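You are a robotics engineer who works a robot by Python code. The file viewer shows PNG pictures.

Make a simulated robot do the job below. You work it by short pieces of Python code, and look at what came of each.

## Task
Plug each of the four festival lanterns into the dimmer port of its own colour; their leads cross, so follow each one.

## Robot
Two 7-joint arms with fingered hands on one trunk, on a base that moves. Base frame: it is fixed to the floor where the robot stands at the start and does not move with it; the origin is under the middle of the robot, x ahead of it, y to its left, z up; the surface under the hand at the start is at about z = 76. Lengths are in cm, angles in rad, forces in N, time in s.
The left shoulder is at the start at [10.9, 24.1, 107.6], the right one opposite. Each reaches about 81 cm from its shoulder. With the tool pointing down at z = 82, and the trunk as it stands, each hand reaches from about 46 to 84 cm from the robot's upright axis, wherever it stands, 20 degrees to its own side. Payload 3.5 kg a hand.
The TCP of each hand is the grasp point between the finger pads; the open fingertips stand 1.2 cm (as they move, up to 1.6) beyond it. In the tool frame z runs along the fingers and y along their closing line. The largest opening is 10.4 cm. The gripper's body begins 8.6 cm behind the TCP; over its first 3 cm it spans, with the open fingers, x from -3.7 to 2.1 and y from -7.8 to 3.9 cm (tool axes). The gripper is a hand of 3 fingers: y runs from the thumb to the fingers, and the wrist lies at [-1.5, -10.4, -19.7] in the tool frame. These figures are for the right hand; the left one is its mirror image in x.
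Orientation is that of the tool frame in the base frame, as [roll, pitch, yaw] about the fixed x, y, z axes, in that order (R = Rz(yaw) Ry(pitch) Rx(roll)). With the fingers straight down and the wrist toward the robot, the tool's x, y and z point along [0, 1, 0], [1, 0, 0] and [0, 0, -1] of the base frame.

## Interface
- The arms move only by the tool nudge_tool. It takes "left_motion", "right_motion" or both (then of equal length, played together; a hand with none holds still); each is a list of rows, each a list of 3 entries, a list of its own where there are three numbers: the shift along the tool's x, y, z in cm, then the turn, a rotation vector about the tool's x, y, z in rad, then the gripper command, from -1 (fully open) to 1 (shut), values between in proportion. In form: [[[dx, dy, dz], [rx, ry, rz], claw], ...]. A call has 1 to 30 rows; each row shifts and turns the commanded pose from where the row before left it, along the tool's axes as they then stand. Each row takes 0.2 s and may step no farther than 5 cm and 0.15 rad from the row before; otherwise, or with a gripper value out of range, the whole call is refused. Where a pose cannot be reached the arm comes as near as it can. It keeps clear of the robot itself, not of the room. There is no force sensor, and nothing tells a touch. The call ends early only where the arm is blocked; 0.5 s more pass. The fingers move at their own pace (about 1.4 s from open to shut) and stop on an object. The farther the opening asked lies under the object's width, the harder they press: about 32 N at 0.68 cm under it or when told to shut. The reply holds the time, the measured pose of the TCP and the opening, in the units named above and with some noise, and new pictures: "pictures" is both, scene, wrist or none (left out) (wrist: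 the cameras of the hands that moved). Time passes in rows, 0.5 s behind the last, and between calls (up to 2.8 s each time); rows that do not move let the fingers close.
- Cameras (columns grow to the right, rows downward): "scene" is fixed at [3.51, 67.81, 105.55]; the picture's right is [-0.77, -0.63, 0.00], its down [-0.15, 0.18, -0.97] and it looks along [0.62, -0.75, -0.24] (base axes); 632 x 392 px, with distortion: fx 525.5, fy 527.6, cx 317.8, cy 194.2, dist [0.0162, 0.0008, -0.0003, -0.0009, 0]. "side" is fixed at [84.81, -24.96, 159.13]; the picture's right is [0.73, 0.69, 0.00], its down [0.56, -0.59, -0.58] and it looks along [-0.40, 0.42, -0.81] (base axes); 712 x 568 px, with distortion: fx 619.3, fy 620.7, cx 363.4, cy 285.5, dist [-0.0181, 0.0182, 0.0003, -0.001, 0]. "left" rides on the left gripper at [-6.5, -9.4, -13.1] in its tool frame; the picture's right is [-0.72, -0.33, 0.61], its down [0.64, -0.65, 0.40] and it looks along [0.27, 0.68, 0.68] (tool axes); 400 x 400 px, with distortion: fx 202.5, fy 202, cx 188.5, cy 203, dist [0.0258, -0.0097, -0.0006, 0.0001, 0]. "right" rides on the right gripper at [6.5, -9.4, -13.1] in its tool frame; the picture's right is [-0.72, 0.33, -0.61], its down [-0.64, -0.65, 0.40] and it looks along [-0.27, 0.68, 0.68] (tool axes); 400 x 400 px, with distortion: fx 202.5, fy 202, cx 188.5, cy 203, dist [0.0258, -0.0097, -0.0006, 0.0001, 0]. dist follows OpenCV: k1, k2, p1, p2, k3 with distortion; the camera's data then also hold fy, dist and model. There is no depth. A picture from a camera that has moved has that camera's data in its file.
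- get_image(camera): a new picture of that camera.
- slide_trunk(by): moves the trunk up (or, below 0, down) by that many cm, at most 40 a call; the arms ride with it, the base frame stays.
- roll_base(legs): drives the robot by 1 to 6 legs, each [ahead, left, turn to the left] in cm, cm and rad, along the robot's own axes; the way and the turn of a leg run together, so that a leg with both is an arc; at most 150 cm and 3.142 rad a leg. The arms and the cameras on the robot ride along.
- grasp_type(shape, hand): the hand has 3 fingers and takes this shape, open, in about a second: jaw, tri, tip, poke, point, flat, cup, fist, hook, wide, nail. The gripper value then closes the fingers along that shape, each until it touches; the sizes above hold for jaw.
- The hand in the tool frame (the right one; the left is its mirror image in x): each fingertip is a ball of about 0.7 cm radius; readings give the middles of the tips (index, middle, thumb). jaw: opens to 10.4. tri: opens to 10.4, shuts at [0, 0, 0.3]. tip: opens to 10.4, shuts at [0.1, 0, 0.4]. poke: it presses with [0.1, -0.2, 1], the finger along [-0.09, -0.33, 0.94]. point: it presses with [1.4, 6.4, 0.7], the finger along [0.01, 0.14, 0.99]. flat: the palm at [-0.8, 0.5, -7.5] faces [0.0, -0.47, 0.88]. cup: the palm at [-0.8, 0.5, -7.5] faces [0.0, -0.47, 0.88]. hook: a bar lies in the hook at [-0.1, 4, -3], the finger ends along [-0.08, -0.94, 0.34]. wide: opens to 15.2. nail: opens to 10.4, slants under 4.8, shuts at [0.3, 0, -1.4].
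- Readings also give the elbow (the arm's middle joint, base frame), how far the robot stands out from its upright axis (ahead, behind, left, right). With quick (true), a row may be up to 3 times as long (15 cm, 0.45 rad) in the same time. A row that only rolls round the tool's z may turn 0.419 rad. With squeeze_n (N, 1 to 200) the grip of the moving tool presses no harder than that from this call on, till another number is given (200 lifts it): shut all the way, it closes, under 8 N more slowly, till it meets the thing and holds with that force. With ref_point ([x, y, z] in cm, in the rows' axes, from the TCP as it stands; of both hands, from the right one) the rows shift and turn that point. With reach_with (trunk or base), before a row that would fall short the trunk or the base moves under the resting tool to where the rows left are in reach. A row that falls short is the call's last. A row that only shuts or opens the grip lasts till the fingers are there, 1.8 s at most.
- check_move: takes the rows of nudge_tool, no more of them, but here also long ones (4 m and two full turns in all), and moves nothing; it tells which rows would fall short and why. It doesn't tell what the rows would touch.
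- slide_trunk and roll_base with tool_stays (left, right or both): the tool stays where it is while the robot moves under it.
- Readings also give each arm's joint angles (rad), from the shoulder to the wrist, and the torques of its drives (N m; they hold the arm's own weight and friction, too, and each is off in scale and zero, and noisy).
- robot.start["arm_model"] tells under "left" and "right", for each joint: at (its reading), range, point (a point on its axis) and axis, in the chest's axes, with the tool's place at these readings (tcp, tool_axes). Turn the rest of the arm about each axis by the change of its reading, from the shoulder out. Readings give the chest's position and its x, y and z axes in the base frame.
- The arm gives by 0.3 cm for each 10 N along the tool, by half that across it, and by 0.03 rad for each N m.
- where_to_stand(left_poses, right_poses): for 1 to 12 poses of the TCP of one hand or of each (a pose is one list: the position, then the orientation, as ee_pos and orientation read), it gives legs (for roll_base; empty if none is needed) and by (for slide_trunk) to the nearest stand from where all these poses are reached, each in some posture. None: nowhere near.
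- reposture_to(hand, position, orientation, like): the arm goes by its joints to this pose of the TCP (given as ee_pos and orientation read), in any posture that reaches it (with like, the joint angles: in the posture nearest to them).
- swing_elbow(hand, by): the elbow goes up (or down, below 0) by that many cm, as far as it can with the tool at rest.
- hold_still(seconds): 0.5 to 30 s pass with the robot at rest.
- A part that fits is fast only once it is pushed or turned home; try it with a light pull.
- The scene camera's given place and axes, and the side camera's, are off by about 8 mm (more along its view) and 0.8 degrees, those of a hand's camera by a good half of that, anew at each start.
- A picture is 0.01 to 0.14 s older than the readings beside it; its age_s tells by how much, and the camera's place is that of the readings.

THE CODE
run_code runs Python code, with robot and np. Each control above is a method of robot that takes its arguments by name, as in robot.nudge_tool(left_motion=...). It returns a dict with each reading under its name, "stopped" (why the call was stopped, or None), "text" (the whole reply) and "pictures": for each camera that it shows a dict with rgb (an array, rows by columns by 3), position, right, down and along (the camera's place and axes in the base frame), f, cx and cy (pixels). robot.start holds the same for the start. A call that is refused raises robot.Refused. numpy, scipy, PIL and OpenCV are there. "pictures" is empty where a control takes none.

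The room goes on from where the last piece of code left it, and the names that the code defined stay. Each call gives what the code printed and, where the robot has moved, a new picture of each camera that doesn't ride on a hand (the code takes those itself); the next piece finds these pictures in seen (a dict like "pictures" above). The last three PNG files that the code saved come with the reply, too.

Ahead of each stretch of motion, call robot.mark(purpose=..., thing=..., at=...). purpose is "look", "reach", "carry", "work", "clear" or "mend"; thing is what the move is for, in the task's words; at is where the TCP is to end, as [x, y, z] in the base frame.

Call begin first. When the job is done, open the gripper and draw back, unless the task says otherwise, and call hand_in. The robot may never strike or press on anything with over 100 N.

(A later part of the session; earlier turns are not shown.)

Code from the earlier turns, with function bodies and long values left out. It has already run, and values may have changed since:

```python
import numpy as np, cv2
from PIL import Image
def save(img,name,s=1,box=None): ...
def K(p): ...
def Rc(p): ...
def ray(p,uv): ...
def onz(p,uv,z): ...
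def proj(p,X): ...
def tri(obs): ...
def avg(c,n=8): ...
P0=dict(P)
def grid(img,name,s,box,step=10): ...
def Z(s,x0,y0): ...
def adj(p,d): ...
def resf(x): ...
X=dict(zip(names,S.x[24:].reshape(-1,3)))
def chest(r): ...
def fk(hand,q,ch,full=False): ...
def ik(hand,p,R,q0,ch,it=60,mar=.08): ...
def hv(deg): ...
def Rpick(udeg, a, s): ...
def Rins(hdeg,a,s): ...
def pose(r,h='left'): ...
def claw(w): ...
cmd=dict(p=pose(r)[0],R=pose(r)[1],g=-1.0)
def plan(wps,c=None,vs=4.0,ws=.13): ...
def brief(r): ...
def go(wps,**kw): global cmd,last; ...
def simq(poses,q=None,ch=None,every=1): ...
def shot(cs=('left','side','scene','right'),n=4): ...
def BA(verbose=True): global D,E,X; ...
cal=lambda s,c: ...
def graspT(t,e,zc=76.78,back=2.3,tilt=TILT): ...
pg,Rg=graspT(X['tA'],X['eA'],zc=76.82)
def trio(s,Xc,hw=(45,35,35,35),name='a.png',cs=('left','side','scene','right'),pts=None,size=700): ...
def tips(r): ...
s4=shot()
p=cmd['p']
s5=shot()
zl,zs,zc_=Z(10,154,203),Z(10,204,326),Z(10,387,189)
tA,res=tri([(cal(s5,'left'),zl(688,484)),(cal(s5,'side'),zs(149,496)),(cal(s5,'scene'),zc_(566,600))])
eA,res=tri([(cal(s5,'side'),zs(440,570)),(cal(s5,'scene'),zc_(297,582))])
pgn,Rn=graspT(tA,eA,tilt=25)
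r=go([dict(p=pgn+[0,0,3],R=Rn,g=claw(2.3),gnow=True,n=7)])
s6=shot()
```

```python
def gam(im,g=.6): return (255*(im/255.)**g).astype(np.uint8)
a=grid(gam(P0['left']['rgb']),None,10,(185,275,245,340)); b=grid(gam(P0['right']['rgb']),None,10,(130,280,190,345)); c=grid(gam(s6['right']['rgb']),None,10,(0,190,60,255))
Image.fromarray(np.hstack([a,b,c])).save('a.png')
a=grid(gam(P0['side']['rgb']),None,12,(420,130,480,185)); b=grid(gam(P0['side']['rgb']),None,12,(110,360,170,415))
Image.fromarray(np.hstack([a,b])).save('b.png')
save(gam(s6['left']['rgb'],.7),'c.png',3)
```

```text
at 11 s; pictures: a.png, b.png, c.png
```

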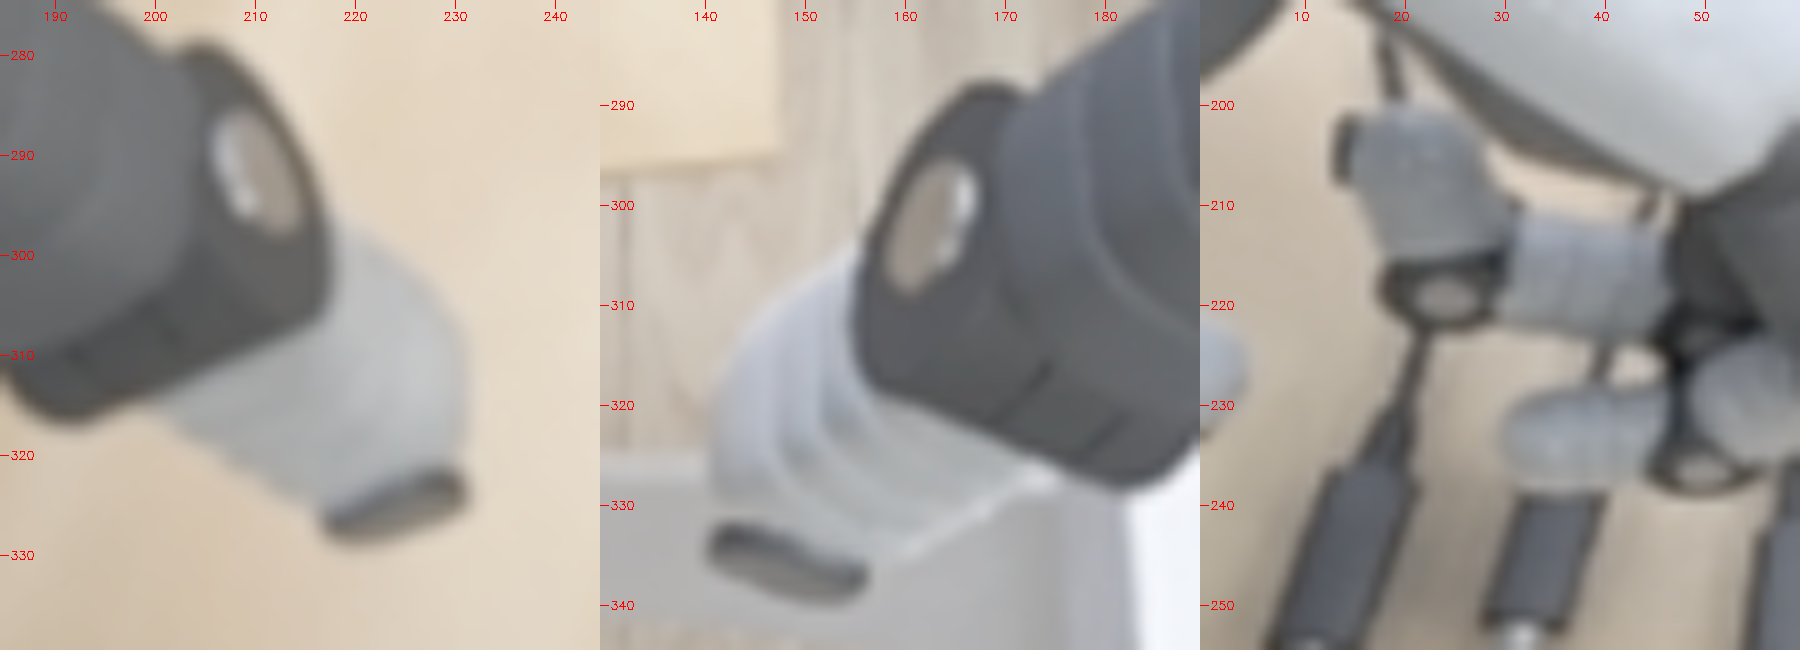

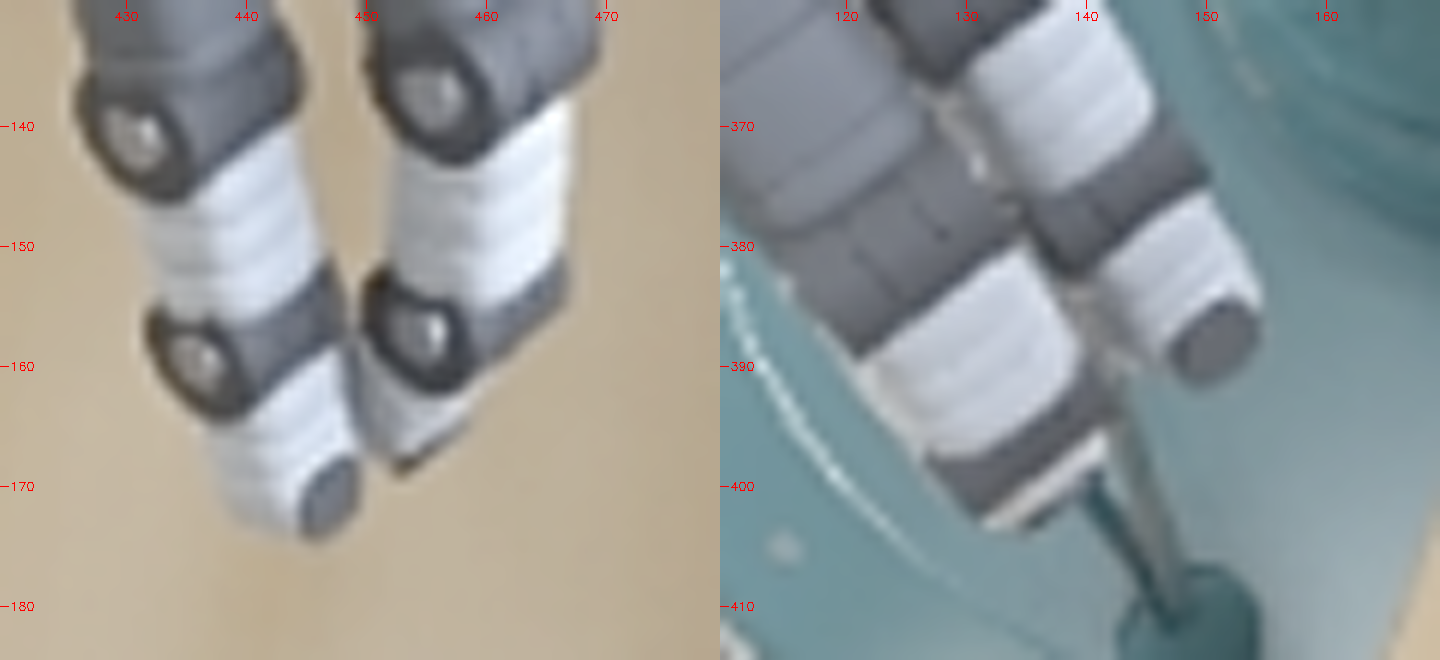

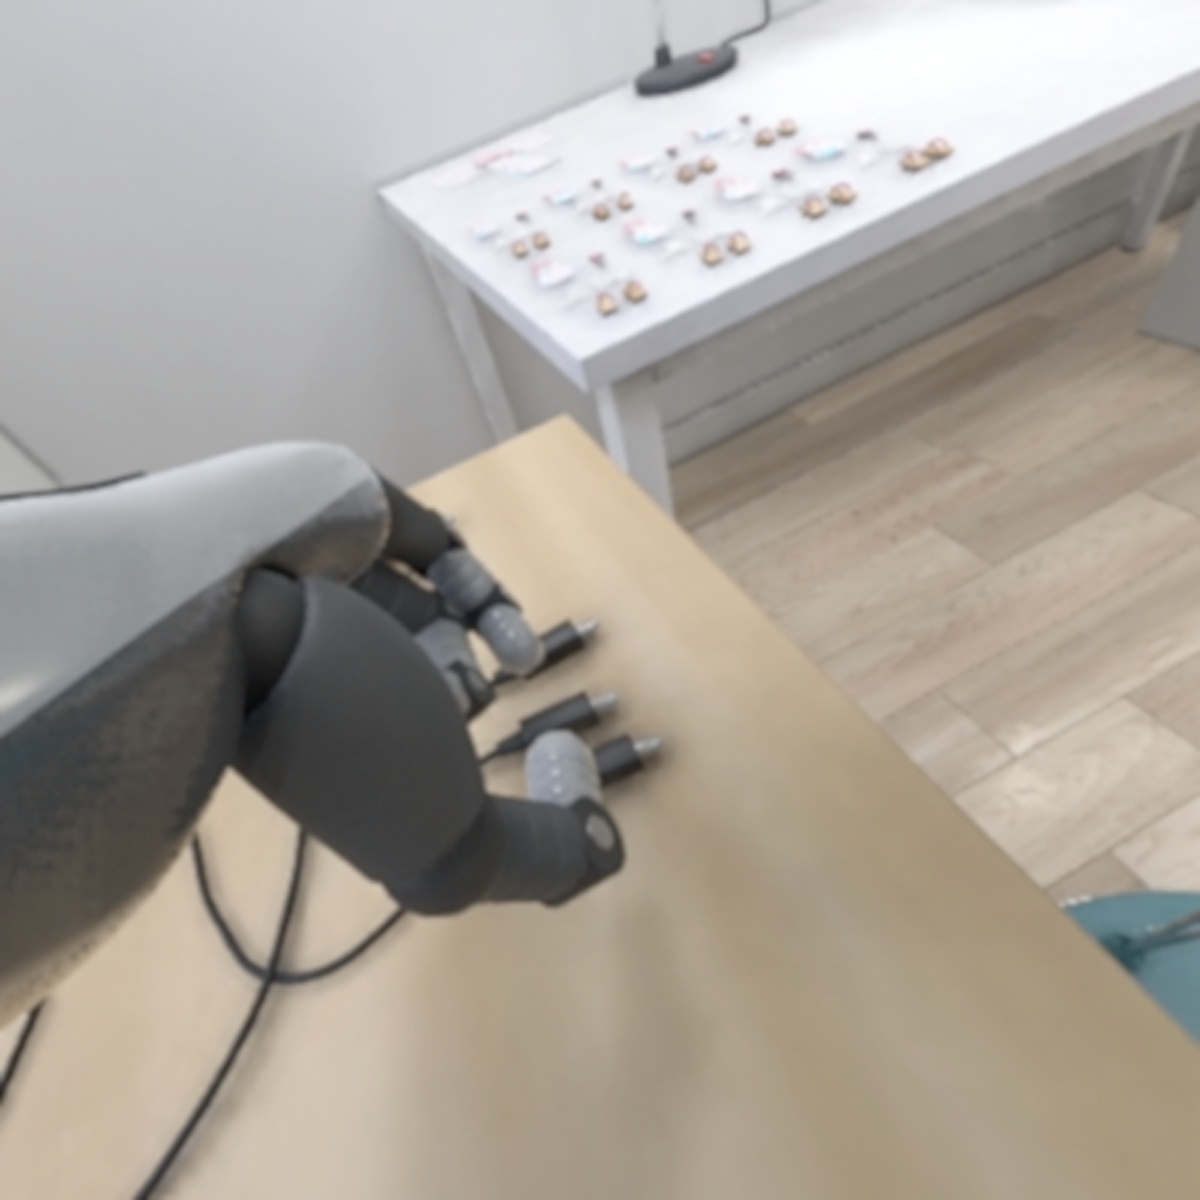

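```python
tA=np.array([38.92,-8.68,76.68]); a_=np.array([.876,.482,0]); n_=np.array([-.482,.876,0])
P1=tA+4.35*a_-1.05*n_; P1[2]=76.9
Rs=cmd['R']
robot.mark(purpose='mend',thing="yellow lantern's plug",at=[float(v) for v in P1+3.3*n_-Rs@np.array([0,3.3,.35])])
r=go([dict(p=P1-Rs@np.array([-.05,3.3,.35])+[0,0,2.3],g=claw(5.3),gnow=True,n=3)])
print(tips(r),P1)
s7=shot(); trio(s7,P1,hw=(50,35,35,50),pts=np.vstack([tips(r),P1]))
```

```text
t 11.9 stopped None p [41.63 -4.58 79.39] dp [-0.19 -0.06 -0.11] drot [-0.33 -0.01  0.04] w 5.3
  tips [[0.01, 3.29, -1.02], [0.84, -0.36, -4.74], [0.0, -3.36, -1.1]] q [1.278, 0.478, -1.293, 1.883, 1.346, -0.983, 0.328] 
  tau [11.79, -0.07, 6.06, 2.09, 0.28, 0.36, -0.17] chest [9.0, -0.07, 108.23] elbow [35.31, 35.66, 93.67]
[[43.6  -7.24 80.33]
 [40.42 -1.41 80.37]] [43.24 -7.5  76.9 ]
left x0,y0,s 135 176 7
side x0,y0,s 208 353 10
scene x0,y0,s 382 209 10
right x0,y0,s 0 183 7
at 12 s; pictures: scene, side, a.png
```

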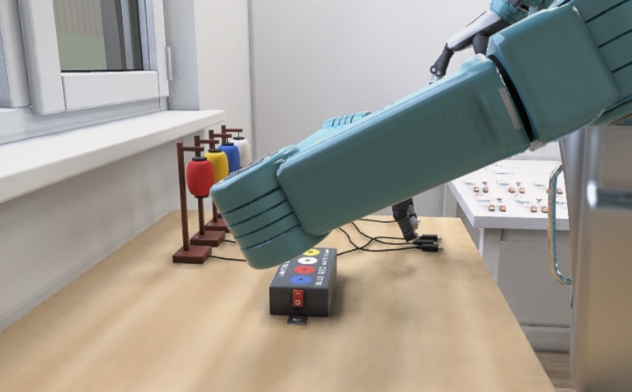

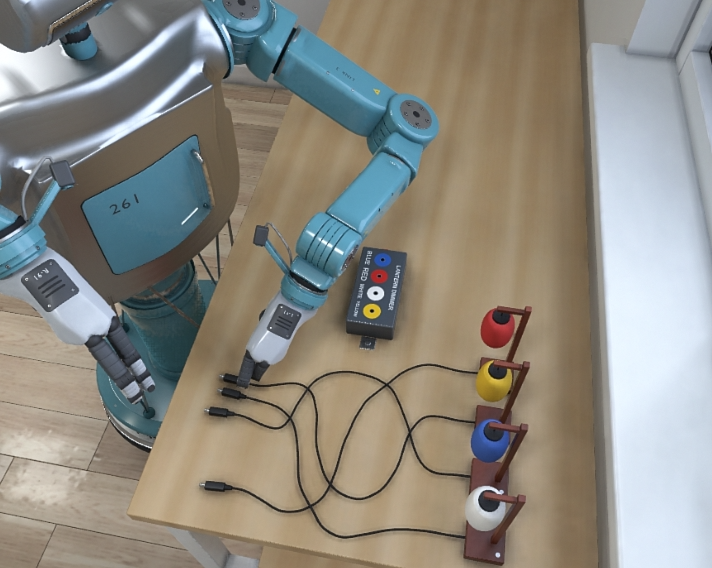

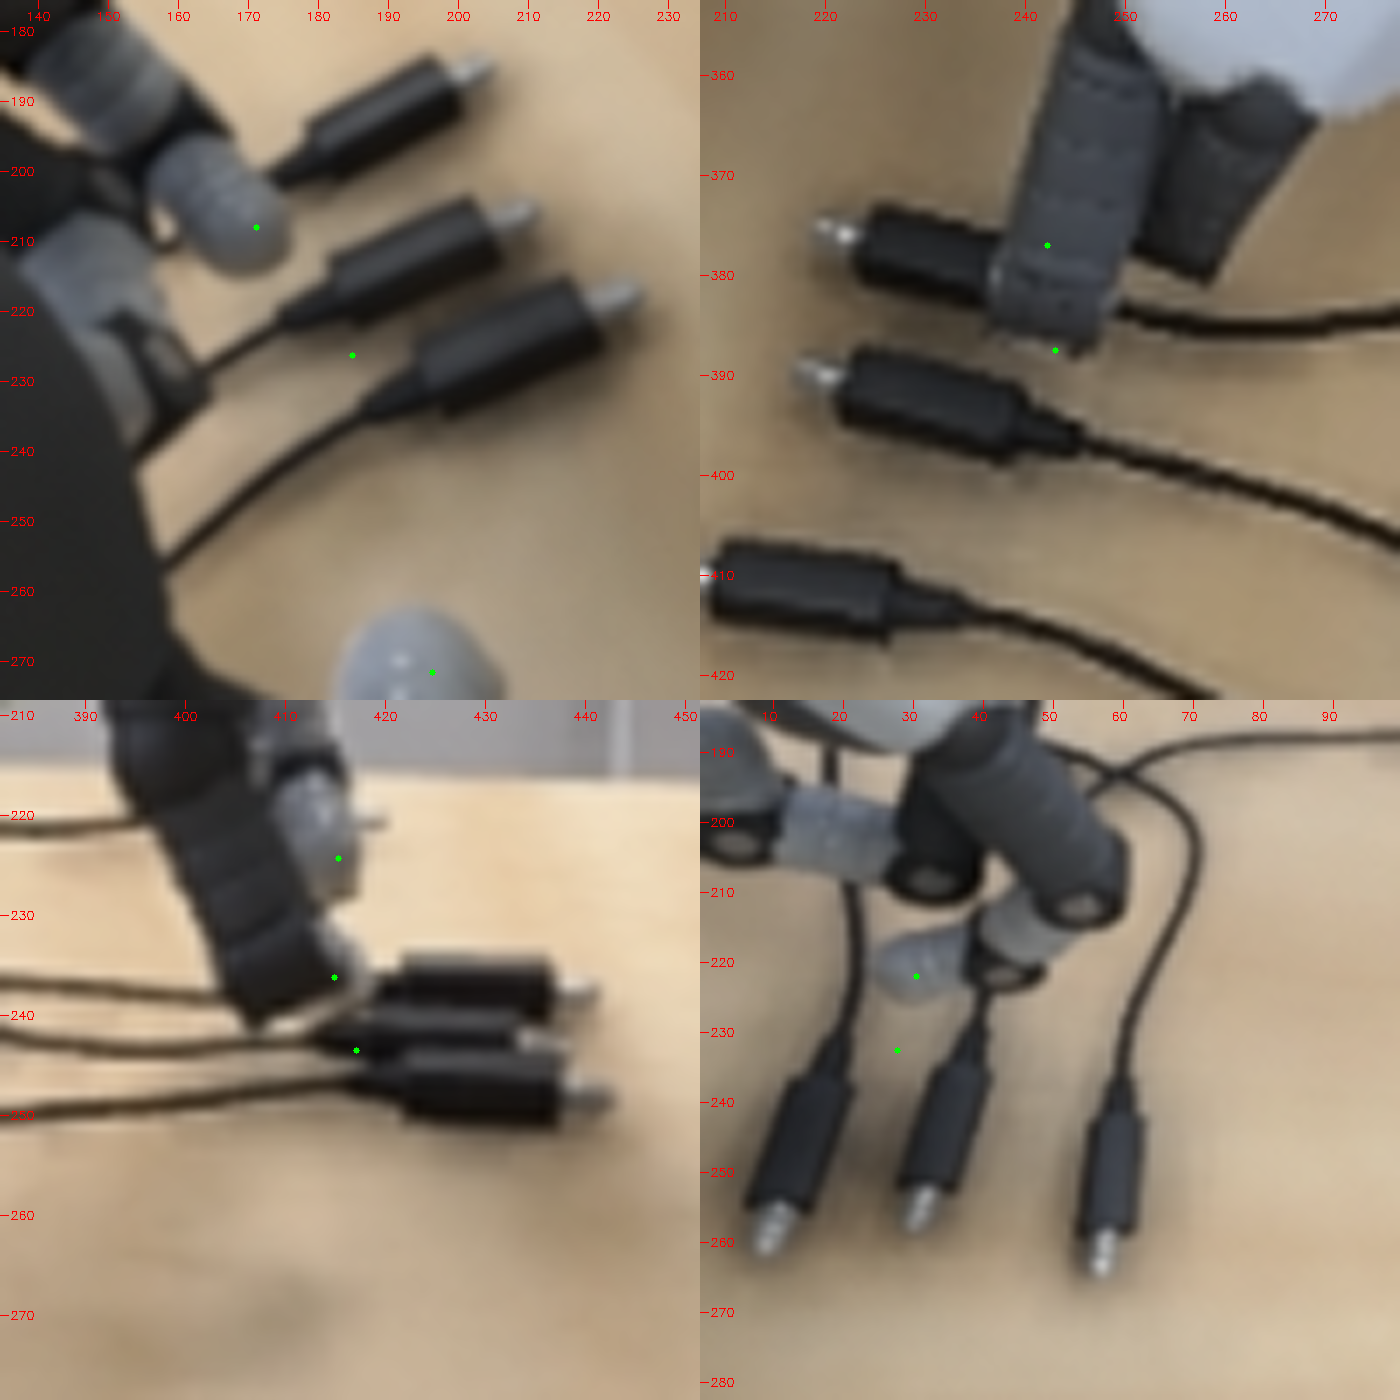

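```python
p6=np.array([41.07,-7.45,79.93]);
def toolpose_from_cam(p):
    Rct=np.array([[-0.72,-0.33,0.61],[0.64,-0.65,0.40],[0.27,0.68,0.68]]); 
    return p
pp,RR=pose(r)
# exact nominal camera-in-tool from the present readings
Rct=Rc(s7['left'])@RR; pct=RR.T@(s7['left']['position']-pp); print(Rct,pct)
def tp(s):
    R=Rc(s['left']).T@Rct; return s['left']['position']-R@pct,R
def intool(s,Xw): p,R=tp(s); return R.T@(Xw-p)
zl=Z(7,138,190); zr=Z(7,0,188)
Xm,res=tri([(cal(s6,'left'),zl(150,262)),(cal(s6,'right'),zr(172,220))]); print('mid DIP cap',intool(s6,Xm),res)
Xm,res=tri([(cal(s6,'left'),zl(238,90)),(cal(s6,'right'),zr(352,344))]); print('idx DIP cap',intool(s6,Xm),res)
Xm,res=tri([(cal(s6,'left'),zl(245,192)),(cal(s6,'right'),zr(248,322))]); print('idx ball',intool(s6,Xm),res)
o,d=ray(cal(s6,'left'),zl(435,605)); o=intool(s6,o); d=tp(s6)[1].T@d; print('thumb IP cap',o+d*(-1.15-o[0])/d[0])
zl=Z(7,135,176); zr=Z(7,0,183)
Xm,res=tri([(cal(s7,'left'),zl(220,115)),(cal(s7,'right'),zr(298,275))]); print('idx DIP cap',intool(s7,Xm),res)
Xm,res=tri([(cal(s7,'left'),zl(163,352)),(cal(s7,'right'),zr(36,145))]); print('mid DIP cap',intool(s7,Xm),res)
Xm,res=tri([(cal(s7,'left'),zl(115,182)),(cal(s7,'right'),zr(230,181))]); print('mid PIP cap',intool(s7,Xm),res)
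```

```text
[[-0.72 -0.33  0.61]
 [ 0.64 -0.65  0.4 ]
 [ 0.27  0.68  0.68]] [ -6.33  -9.4  -13.2 ]
mid DIP cap [ 0.36  0.16 -3.36] [array([-0.7,  0. ]), array([-0.2,  0.4])]
idx DIP cap [-0.39  3.41 -1.49] [array([-1.1,  0. ]), array([-0.4,  0.7])]
idx ball [-0.1   1.73 -1.57] [array([0.1, 0. ]), array([ 0.1, -0.1])]
thumb IP cap [-1.15 -4.74 -3.07]
idx DIP cap [-0.52  4.54 -1.86] [array([-0.5, -0. ]), array([-0.2,  0.3])]
mid DIP cap [ 0.29  0.22 -3.37] [array([0.7, 0. ]), array([ 0.3, -0.4])]
mid PIP cap [ 0.31  3.06 -3.32] [array([0.2, 0. ]), array([ 0.1, -0.1])]
at 12 s; pictures: none, as the robot has not moved
```

```python
ib=tips(r)[0]; dcmd=cmd['p']-ib
Q1=tA+4.5*a_-.97*n_; Q1[2]=76.9
Q2=tA+4.0*a_+2.3*n_; Q2[2]=76.88
r=go([dict(p=Q1+dcmd+[0,0,1.2]),dict(p=Q1+dcmd),dict(p=Q2+dcmd,n=4)])
print(tips(r))
s8=shot(); trio(s8,Q2-1.5*a_,hw=(50,35,35,50),pts=np.vstack([tips(r)]))
```

```text
t 13.4 stopped None p [39.5  -1.97 76.02] dp [-0.03  0.04 -0.03] drot [-0.25 -0.03  0.07] w 5.33
  tips [[0.01, 3.29, -1.02], [0.84, -0.36, -4.74], [0.0, -3.36, -1.1]] q [1.185, 0.571, -1.318, 1.957, 1.286, -0.927, 0.3] 
  tau [10.95, -0.01, 5.66, 2.33, 0.39, 0.26, -0.11] chest [9.0, -0.06, 108.23] elbow [32.86, 37.97, 92.15]
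[[41.47 -4.63 76.95]
 [38.28  1.2  77.  ]]
left x0,y0,s 137 151 7
side x0,y0,s 205 330 10
scene x0,y0,s 393 216 10
right x0,y0,s 0 191 7
at 14 s; pictures: scene, side, a.png
```

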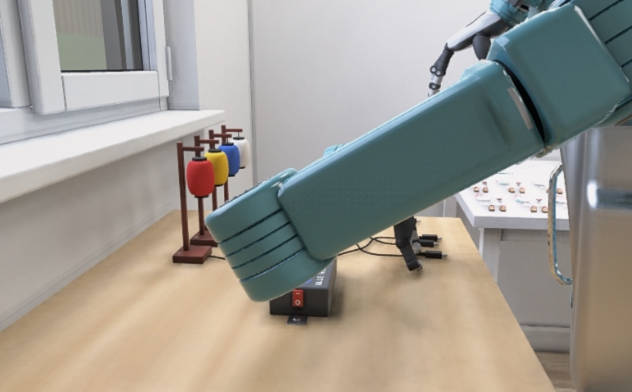

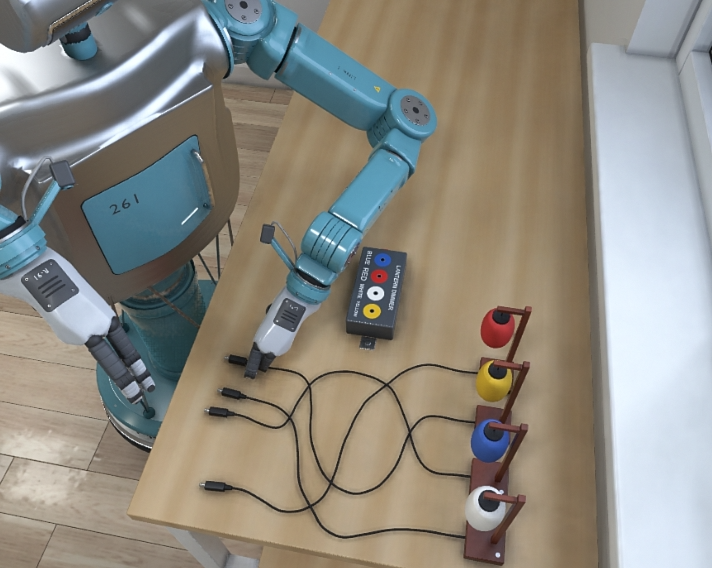

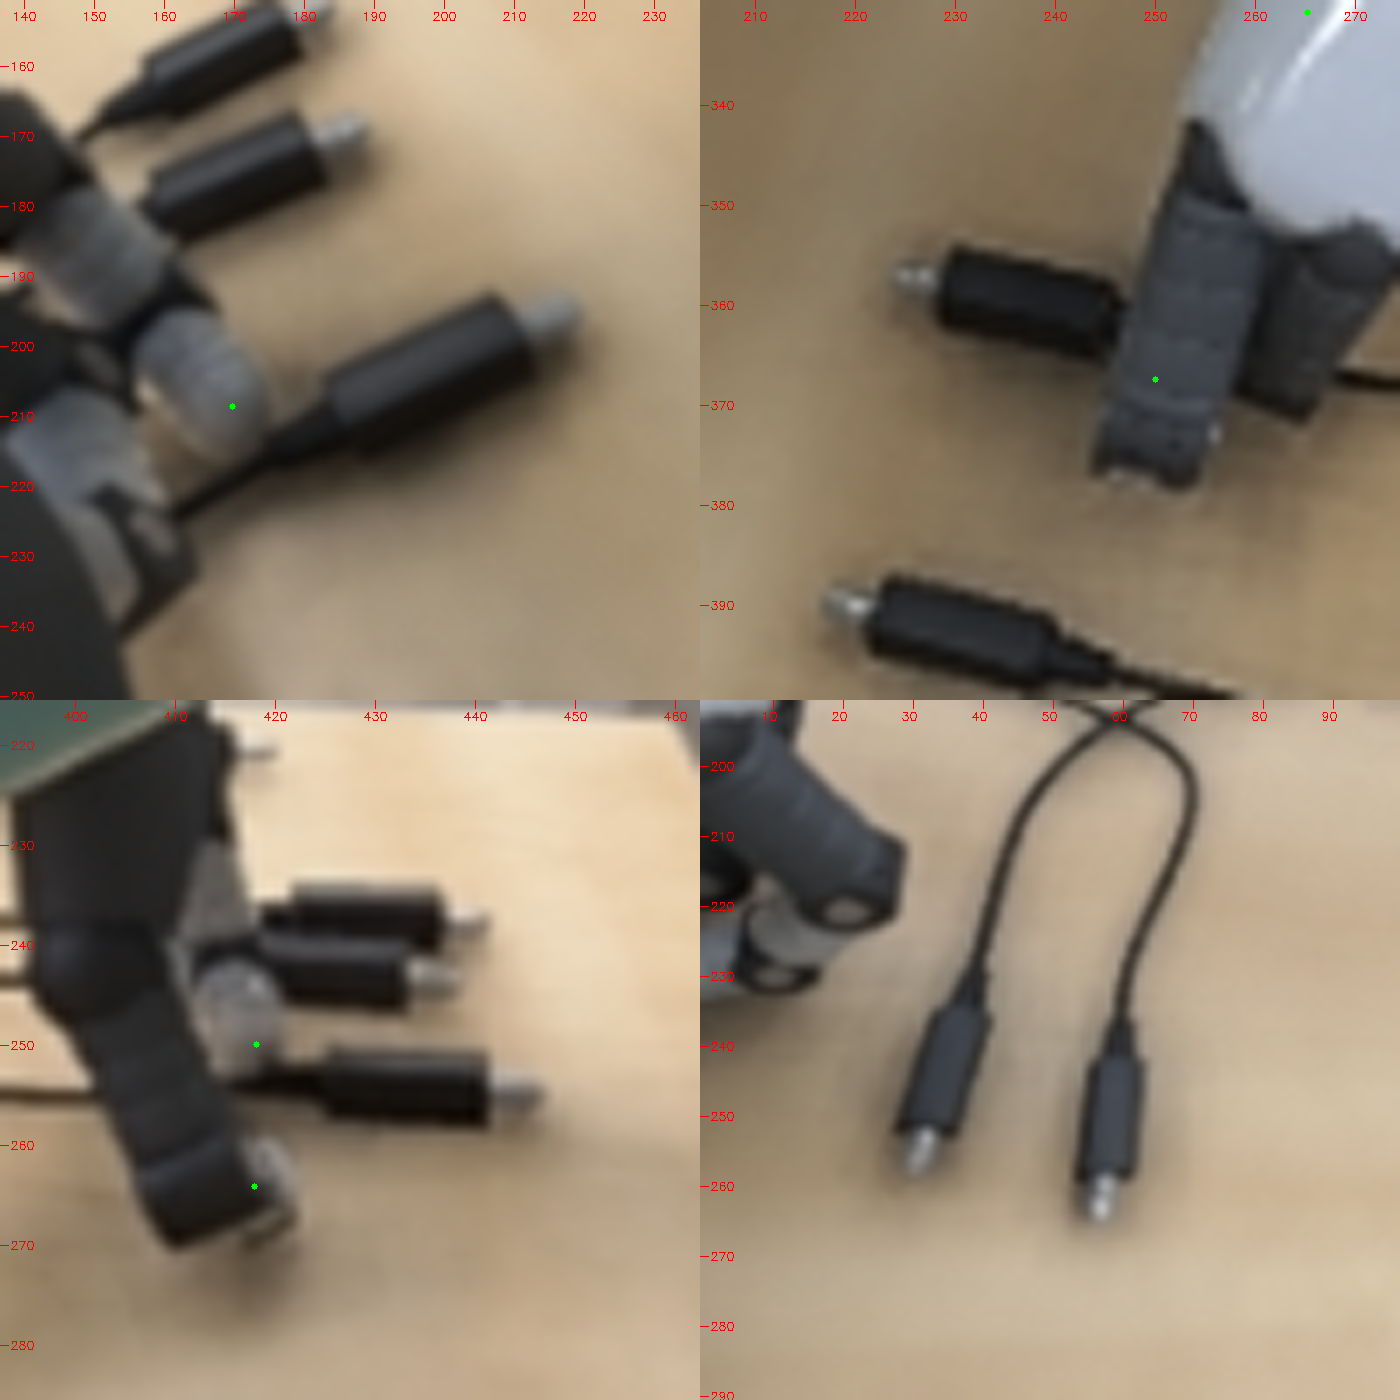

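```python
zl,zs,zc_=Z(7,137,151),Z(10,205,330),Z(10,393,216)
tA,res=tri([(cal(s8,'left'),zl(580,308)),(cal(s8,'side'),zs(193,273)),(cal(s8,'scene'),zc_(545,398))]); print(tA,res)
eA=onz(cal(s8,'left'),zl(262,457),76.68); print(eA,np.linalg.norm(eA-tA),np.degrees(np.arctan2(*(tA-eA)[1::-1])))
PIN=np.array([0.,-.05,-1.43]); TILT=20
pg,Rg=graspT(tA,eA,zc=76.8,back=2.55,tilt=TILT); print(pg)
robot.mark(purpose='reach',thing="yellow lantern's plug",at=[float(v) for v in pg])
r=go([dict(p=pg+[0,0,.35],R=Rg,g=claw(2.3),n=4),dict(p=pg,n=1)])
print(tips(r))
s9=shot(); trio(s9,(tA+eA)/2,hw=(50,35,35,50),pts=np.vstack([tips(r),tA,eA]))
```

```text
[37.03 -6.18 76.69] [array([0.2, 0.9]), array([-0.2,  0.2]), array([ 0.1, -0.5])]
[41.02 -3.99 76.68] 4.548442728195298 -151.2757176787589
[38.86 -5.23 75.46]
t 15.2 stopped None p [38.83 -5.22 75.35] dp [-0.03  0.01 -0.11] drot [ 0.19 -0.16 -0.05] w 2.44
  tips [[-0.21, 1.85, -1.39], [0.84, -0.36, -4.74], [-0.29, -2.02, -1.39]] q [1.194, 0.459, -1.361, 1.967, 1.084, -0.977, 0.445] 
  tau [10.28, -1.18, 5.09, 2.4, -0.1, 0.38, -0.2] chest [8.98, -0.06, 108.24] elbow [33.91, 34.83, 91.46]
[[39.96 -6.71 76.73]
 [38.03 -3.35 76.76]]
left x0,y0,s 131 184 7
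side x0,y0,s 203 325 10
scene x0,y0,s 398 219 10
right x0,y0,s 0 196 7
at 15 s; pictures: scene, side, a.png
```

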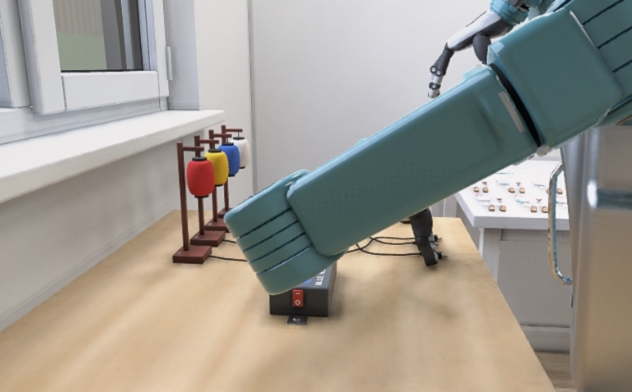

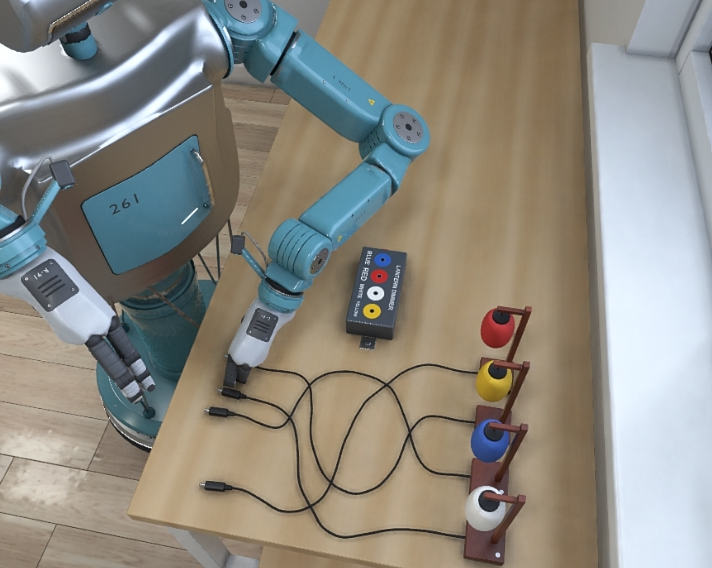

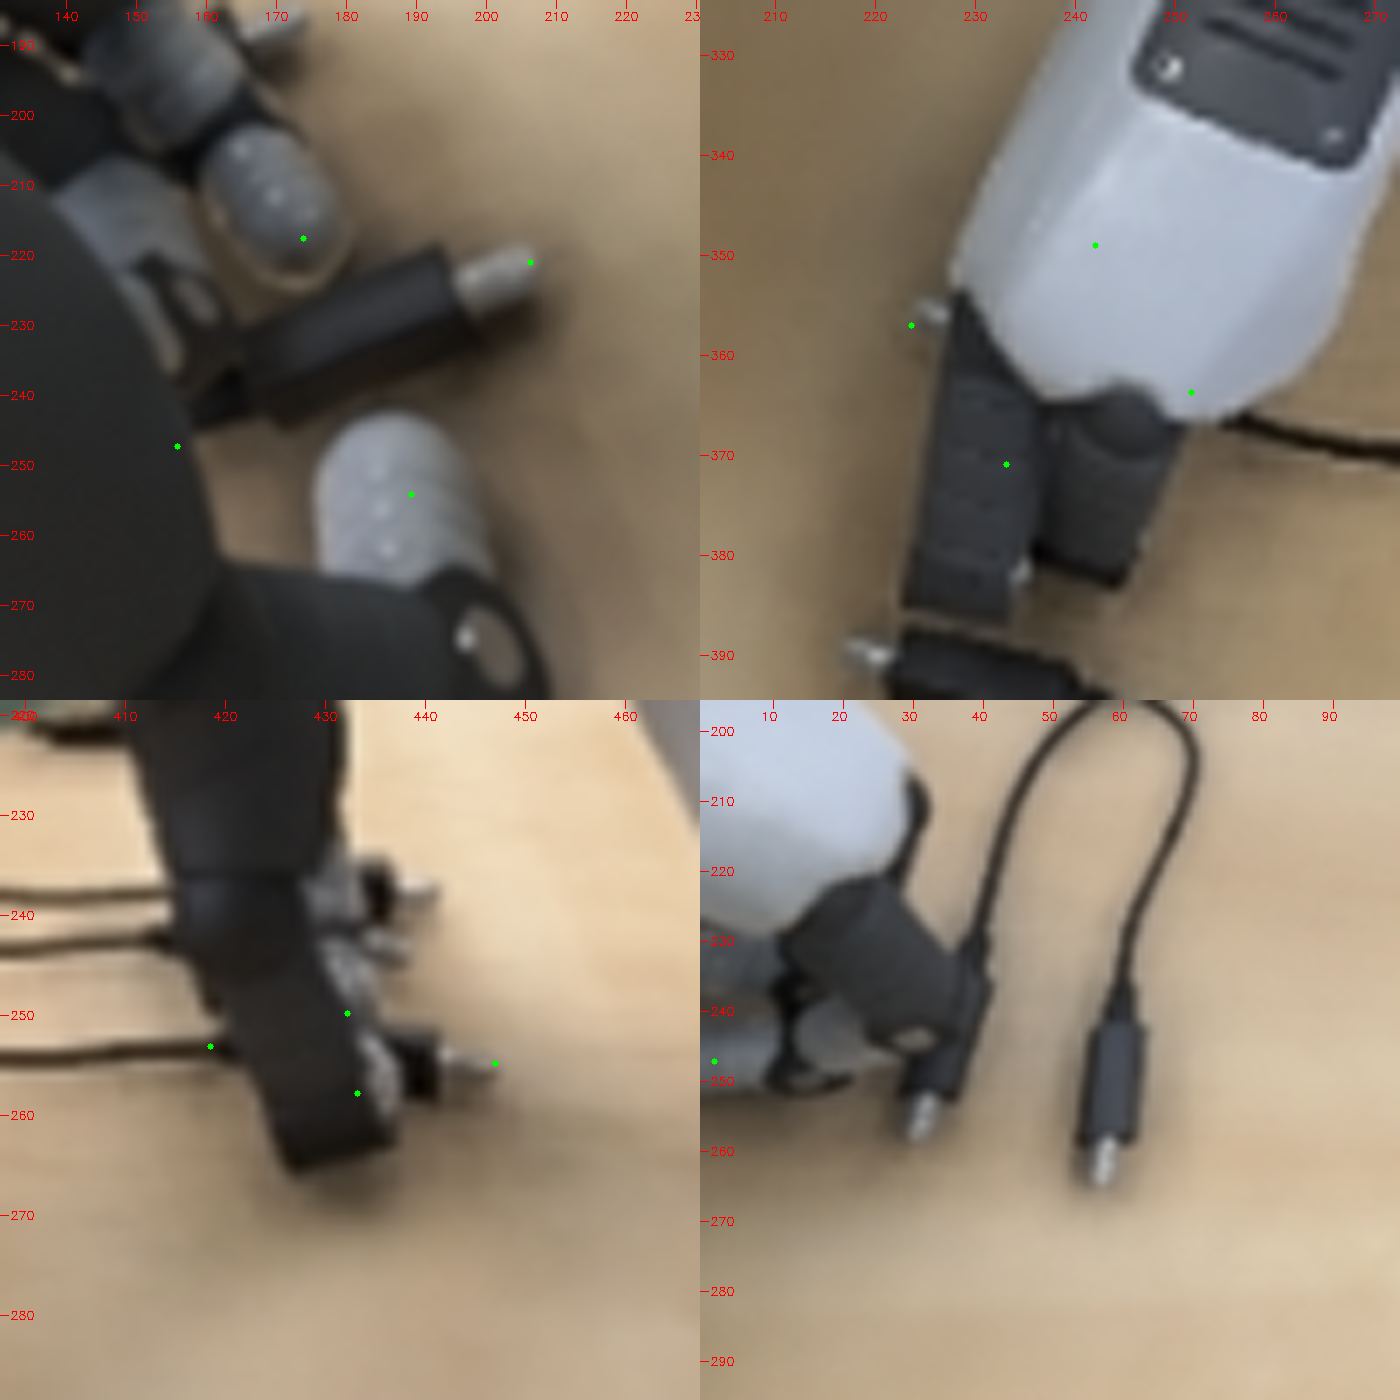

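```python
r=go([dict(p=cmd['p']+[0,0,-.12])])
r=go([dict(g=1.0)],squeeze_n=5)
print(tips(r))
s10=shot(); trio(s10,(tA+eA)/2,hw=(35,35),cs=('left','scene'),pts=np.vstack([tips(r),tA,eA]))
```

```text
t 16.0 stopped None p [38.87 -5.26 75.34] dp [ 0.01 -0.03  0.  ] drot [ 0.09 -0.21  0.05] w 2.46
  tips [[-0.23, 1.89, -1.42], [0.84, -0.36, -4.74], [-0.21, -1.87, -1.61]] q [1.194, 0.459, -1.361, 1.965, 1.084, -0.976, 0.443] 
  tau [10.48, -1.07, 4.01, 1.76, 0.17, -0.15, -0.19] chest [8.99, -0.07, 108.24] elbow [34.12, 35.18, 91.26]
t 16.7 stopped None p [38.85 -5.26 75.33] dp [-0.01 -0.03 -0.01] drot [ 0.09 -0.21  0.05] w 1.3
  tips [[-0.37, 1.13, -1.38], [0.84, -0.36, -4.74], [-0.32, -1.4, -1.47]] q [1.194, 0.459, -1.361, 1.965, 1.082, -0.976, 0.443] 
  tau [9.7, -0.58, 4.36, 2.32, 0.01, 0.05, -0.22] chest [8.99, -0.06, 108.23] elbow [34.12, 35.18, 91.26]
[[39.5  -6.19 76.75]
 [38.35 -3.94 76.82]]
left x0,y0,s 146 199 10
scene x0,y0,s 398 219 10
at 17 s; pictures: scene, side, a.png
```

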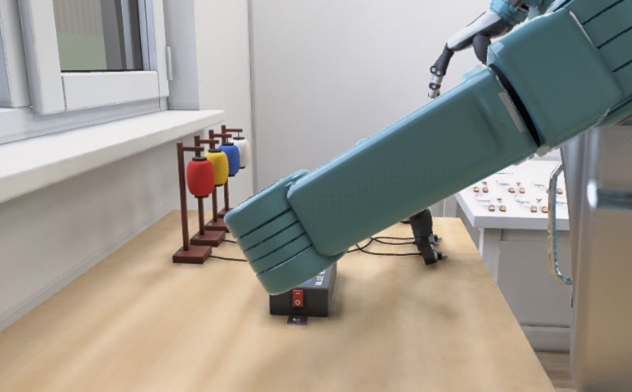

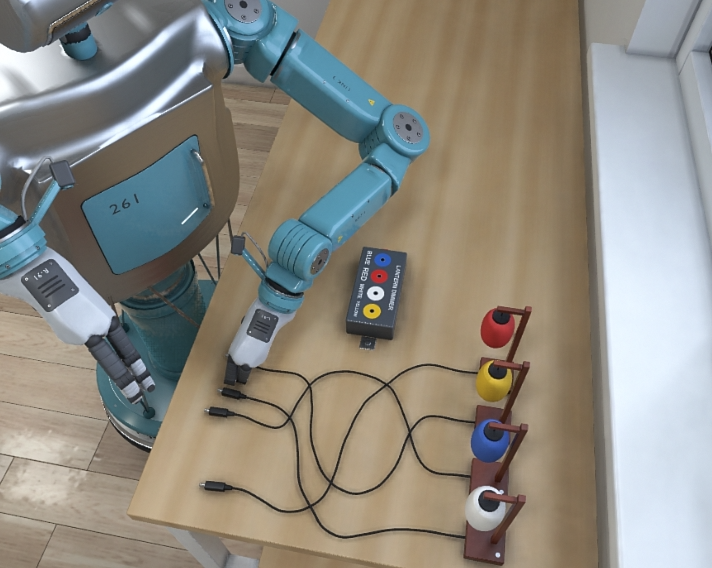

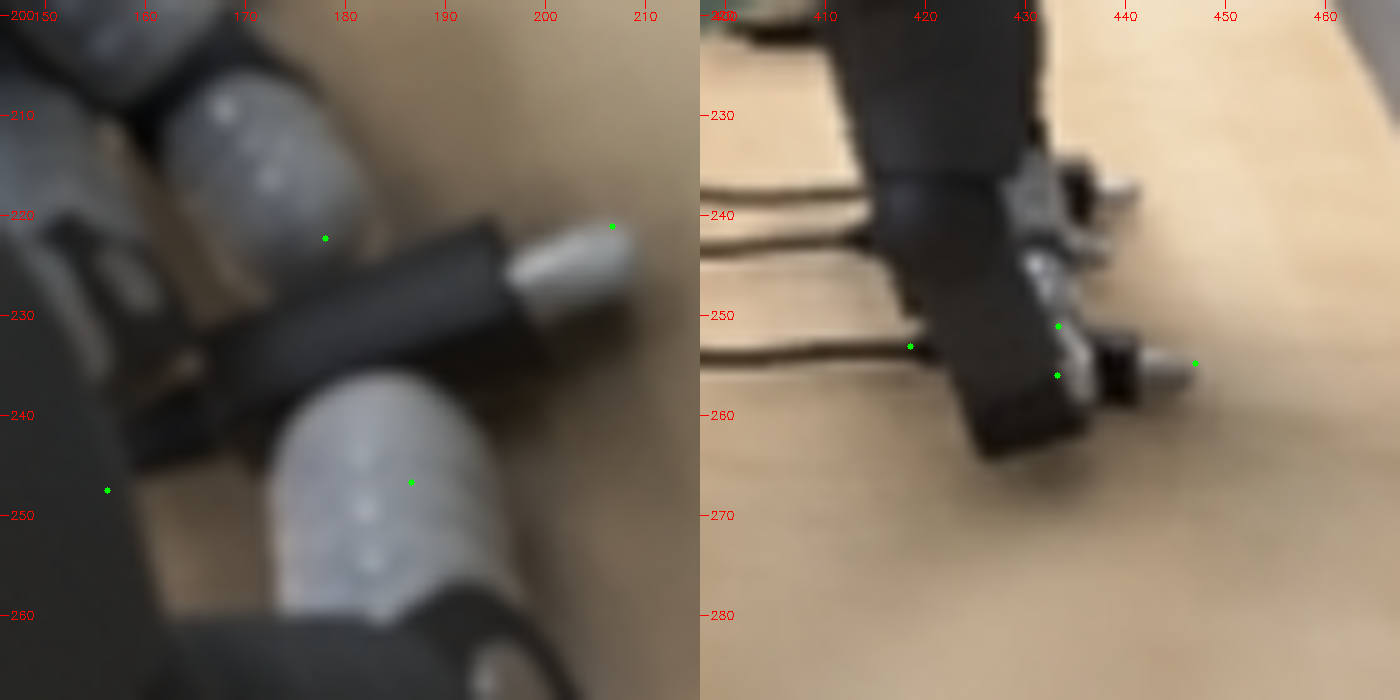

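```python
robot.mark(purpose='carry',thing="yellow lantern's plug",at=[float(v) for v in X['py']+[0,0,2]])
p=cmd['p']
r=go([dict(p=p+[0,0,4],n=5)])
s11=shot()
print(tips(r)); trio(s11,tips(r).mean(0),hw=(35,35,35,35),pts=np.vstack([tips(r)]))
```

```text
t 18.2 stopped None p [38.81 -5.17 79.13] dp [-0.05  0.06 -0.21] drot [ 0.19 -0.16  0.06] w 0.82
  tips [[-0.28, 0.96, -1.44], [0.89, -0.38, -5.33], [-0.26, -1.28, -1.51]] q [1.271, 0.461, -1.328, 2.025, 1.141, -1.038, 0.503] 
  tau [11.83, -1.39, 6.43, 2.37, 0.2, 0.39, -0.17] chest [9.01, -0.07, 108.21] elbow [35.31, 34.81, 93.31]
[[39.47 -5.91 80.58]
 [38.43 -3.92 80.64]]
left x0,y0,s 144 197 10
side x0,y0,s 199 311 10
scene x0,y0,s 399 196 10
right x0,y0,s 0 202 10
at 18 s; pictures: scene, side, a.png
```

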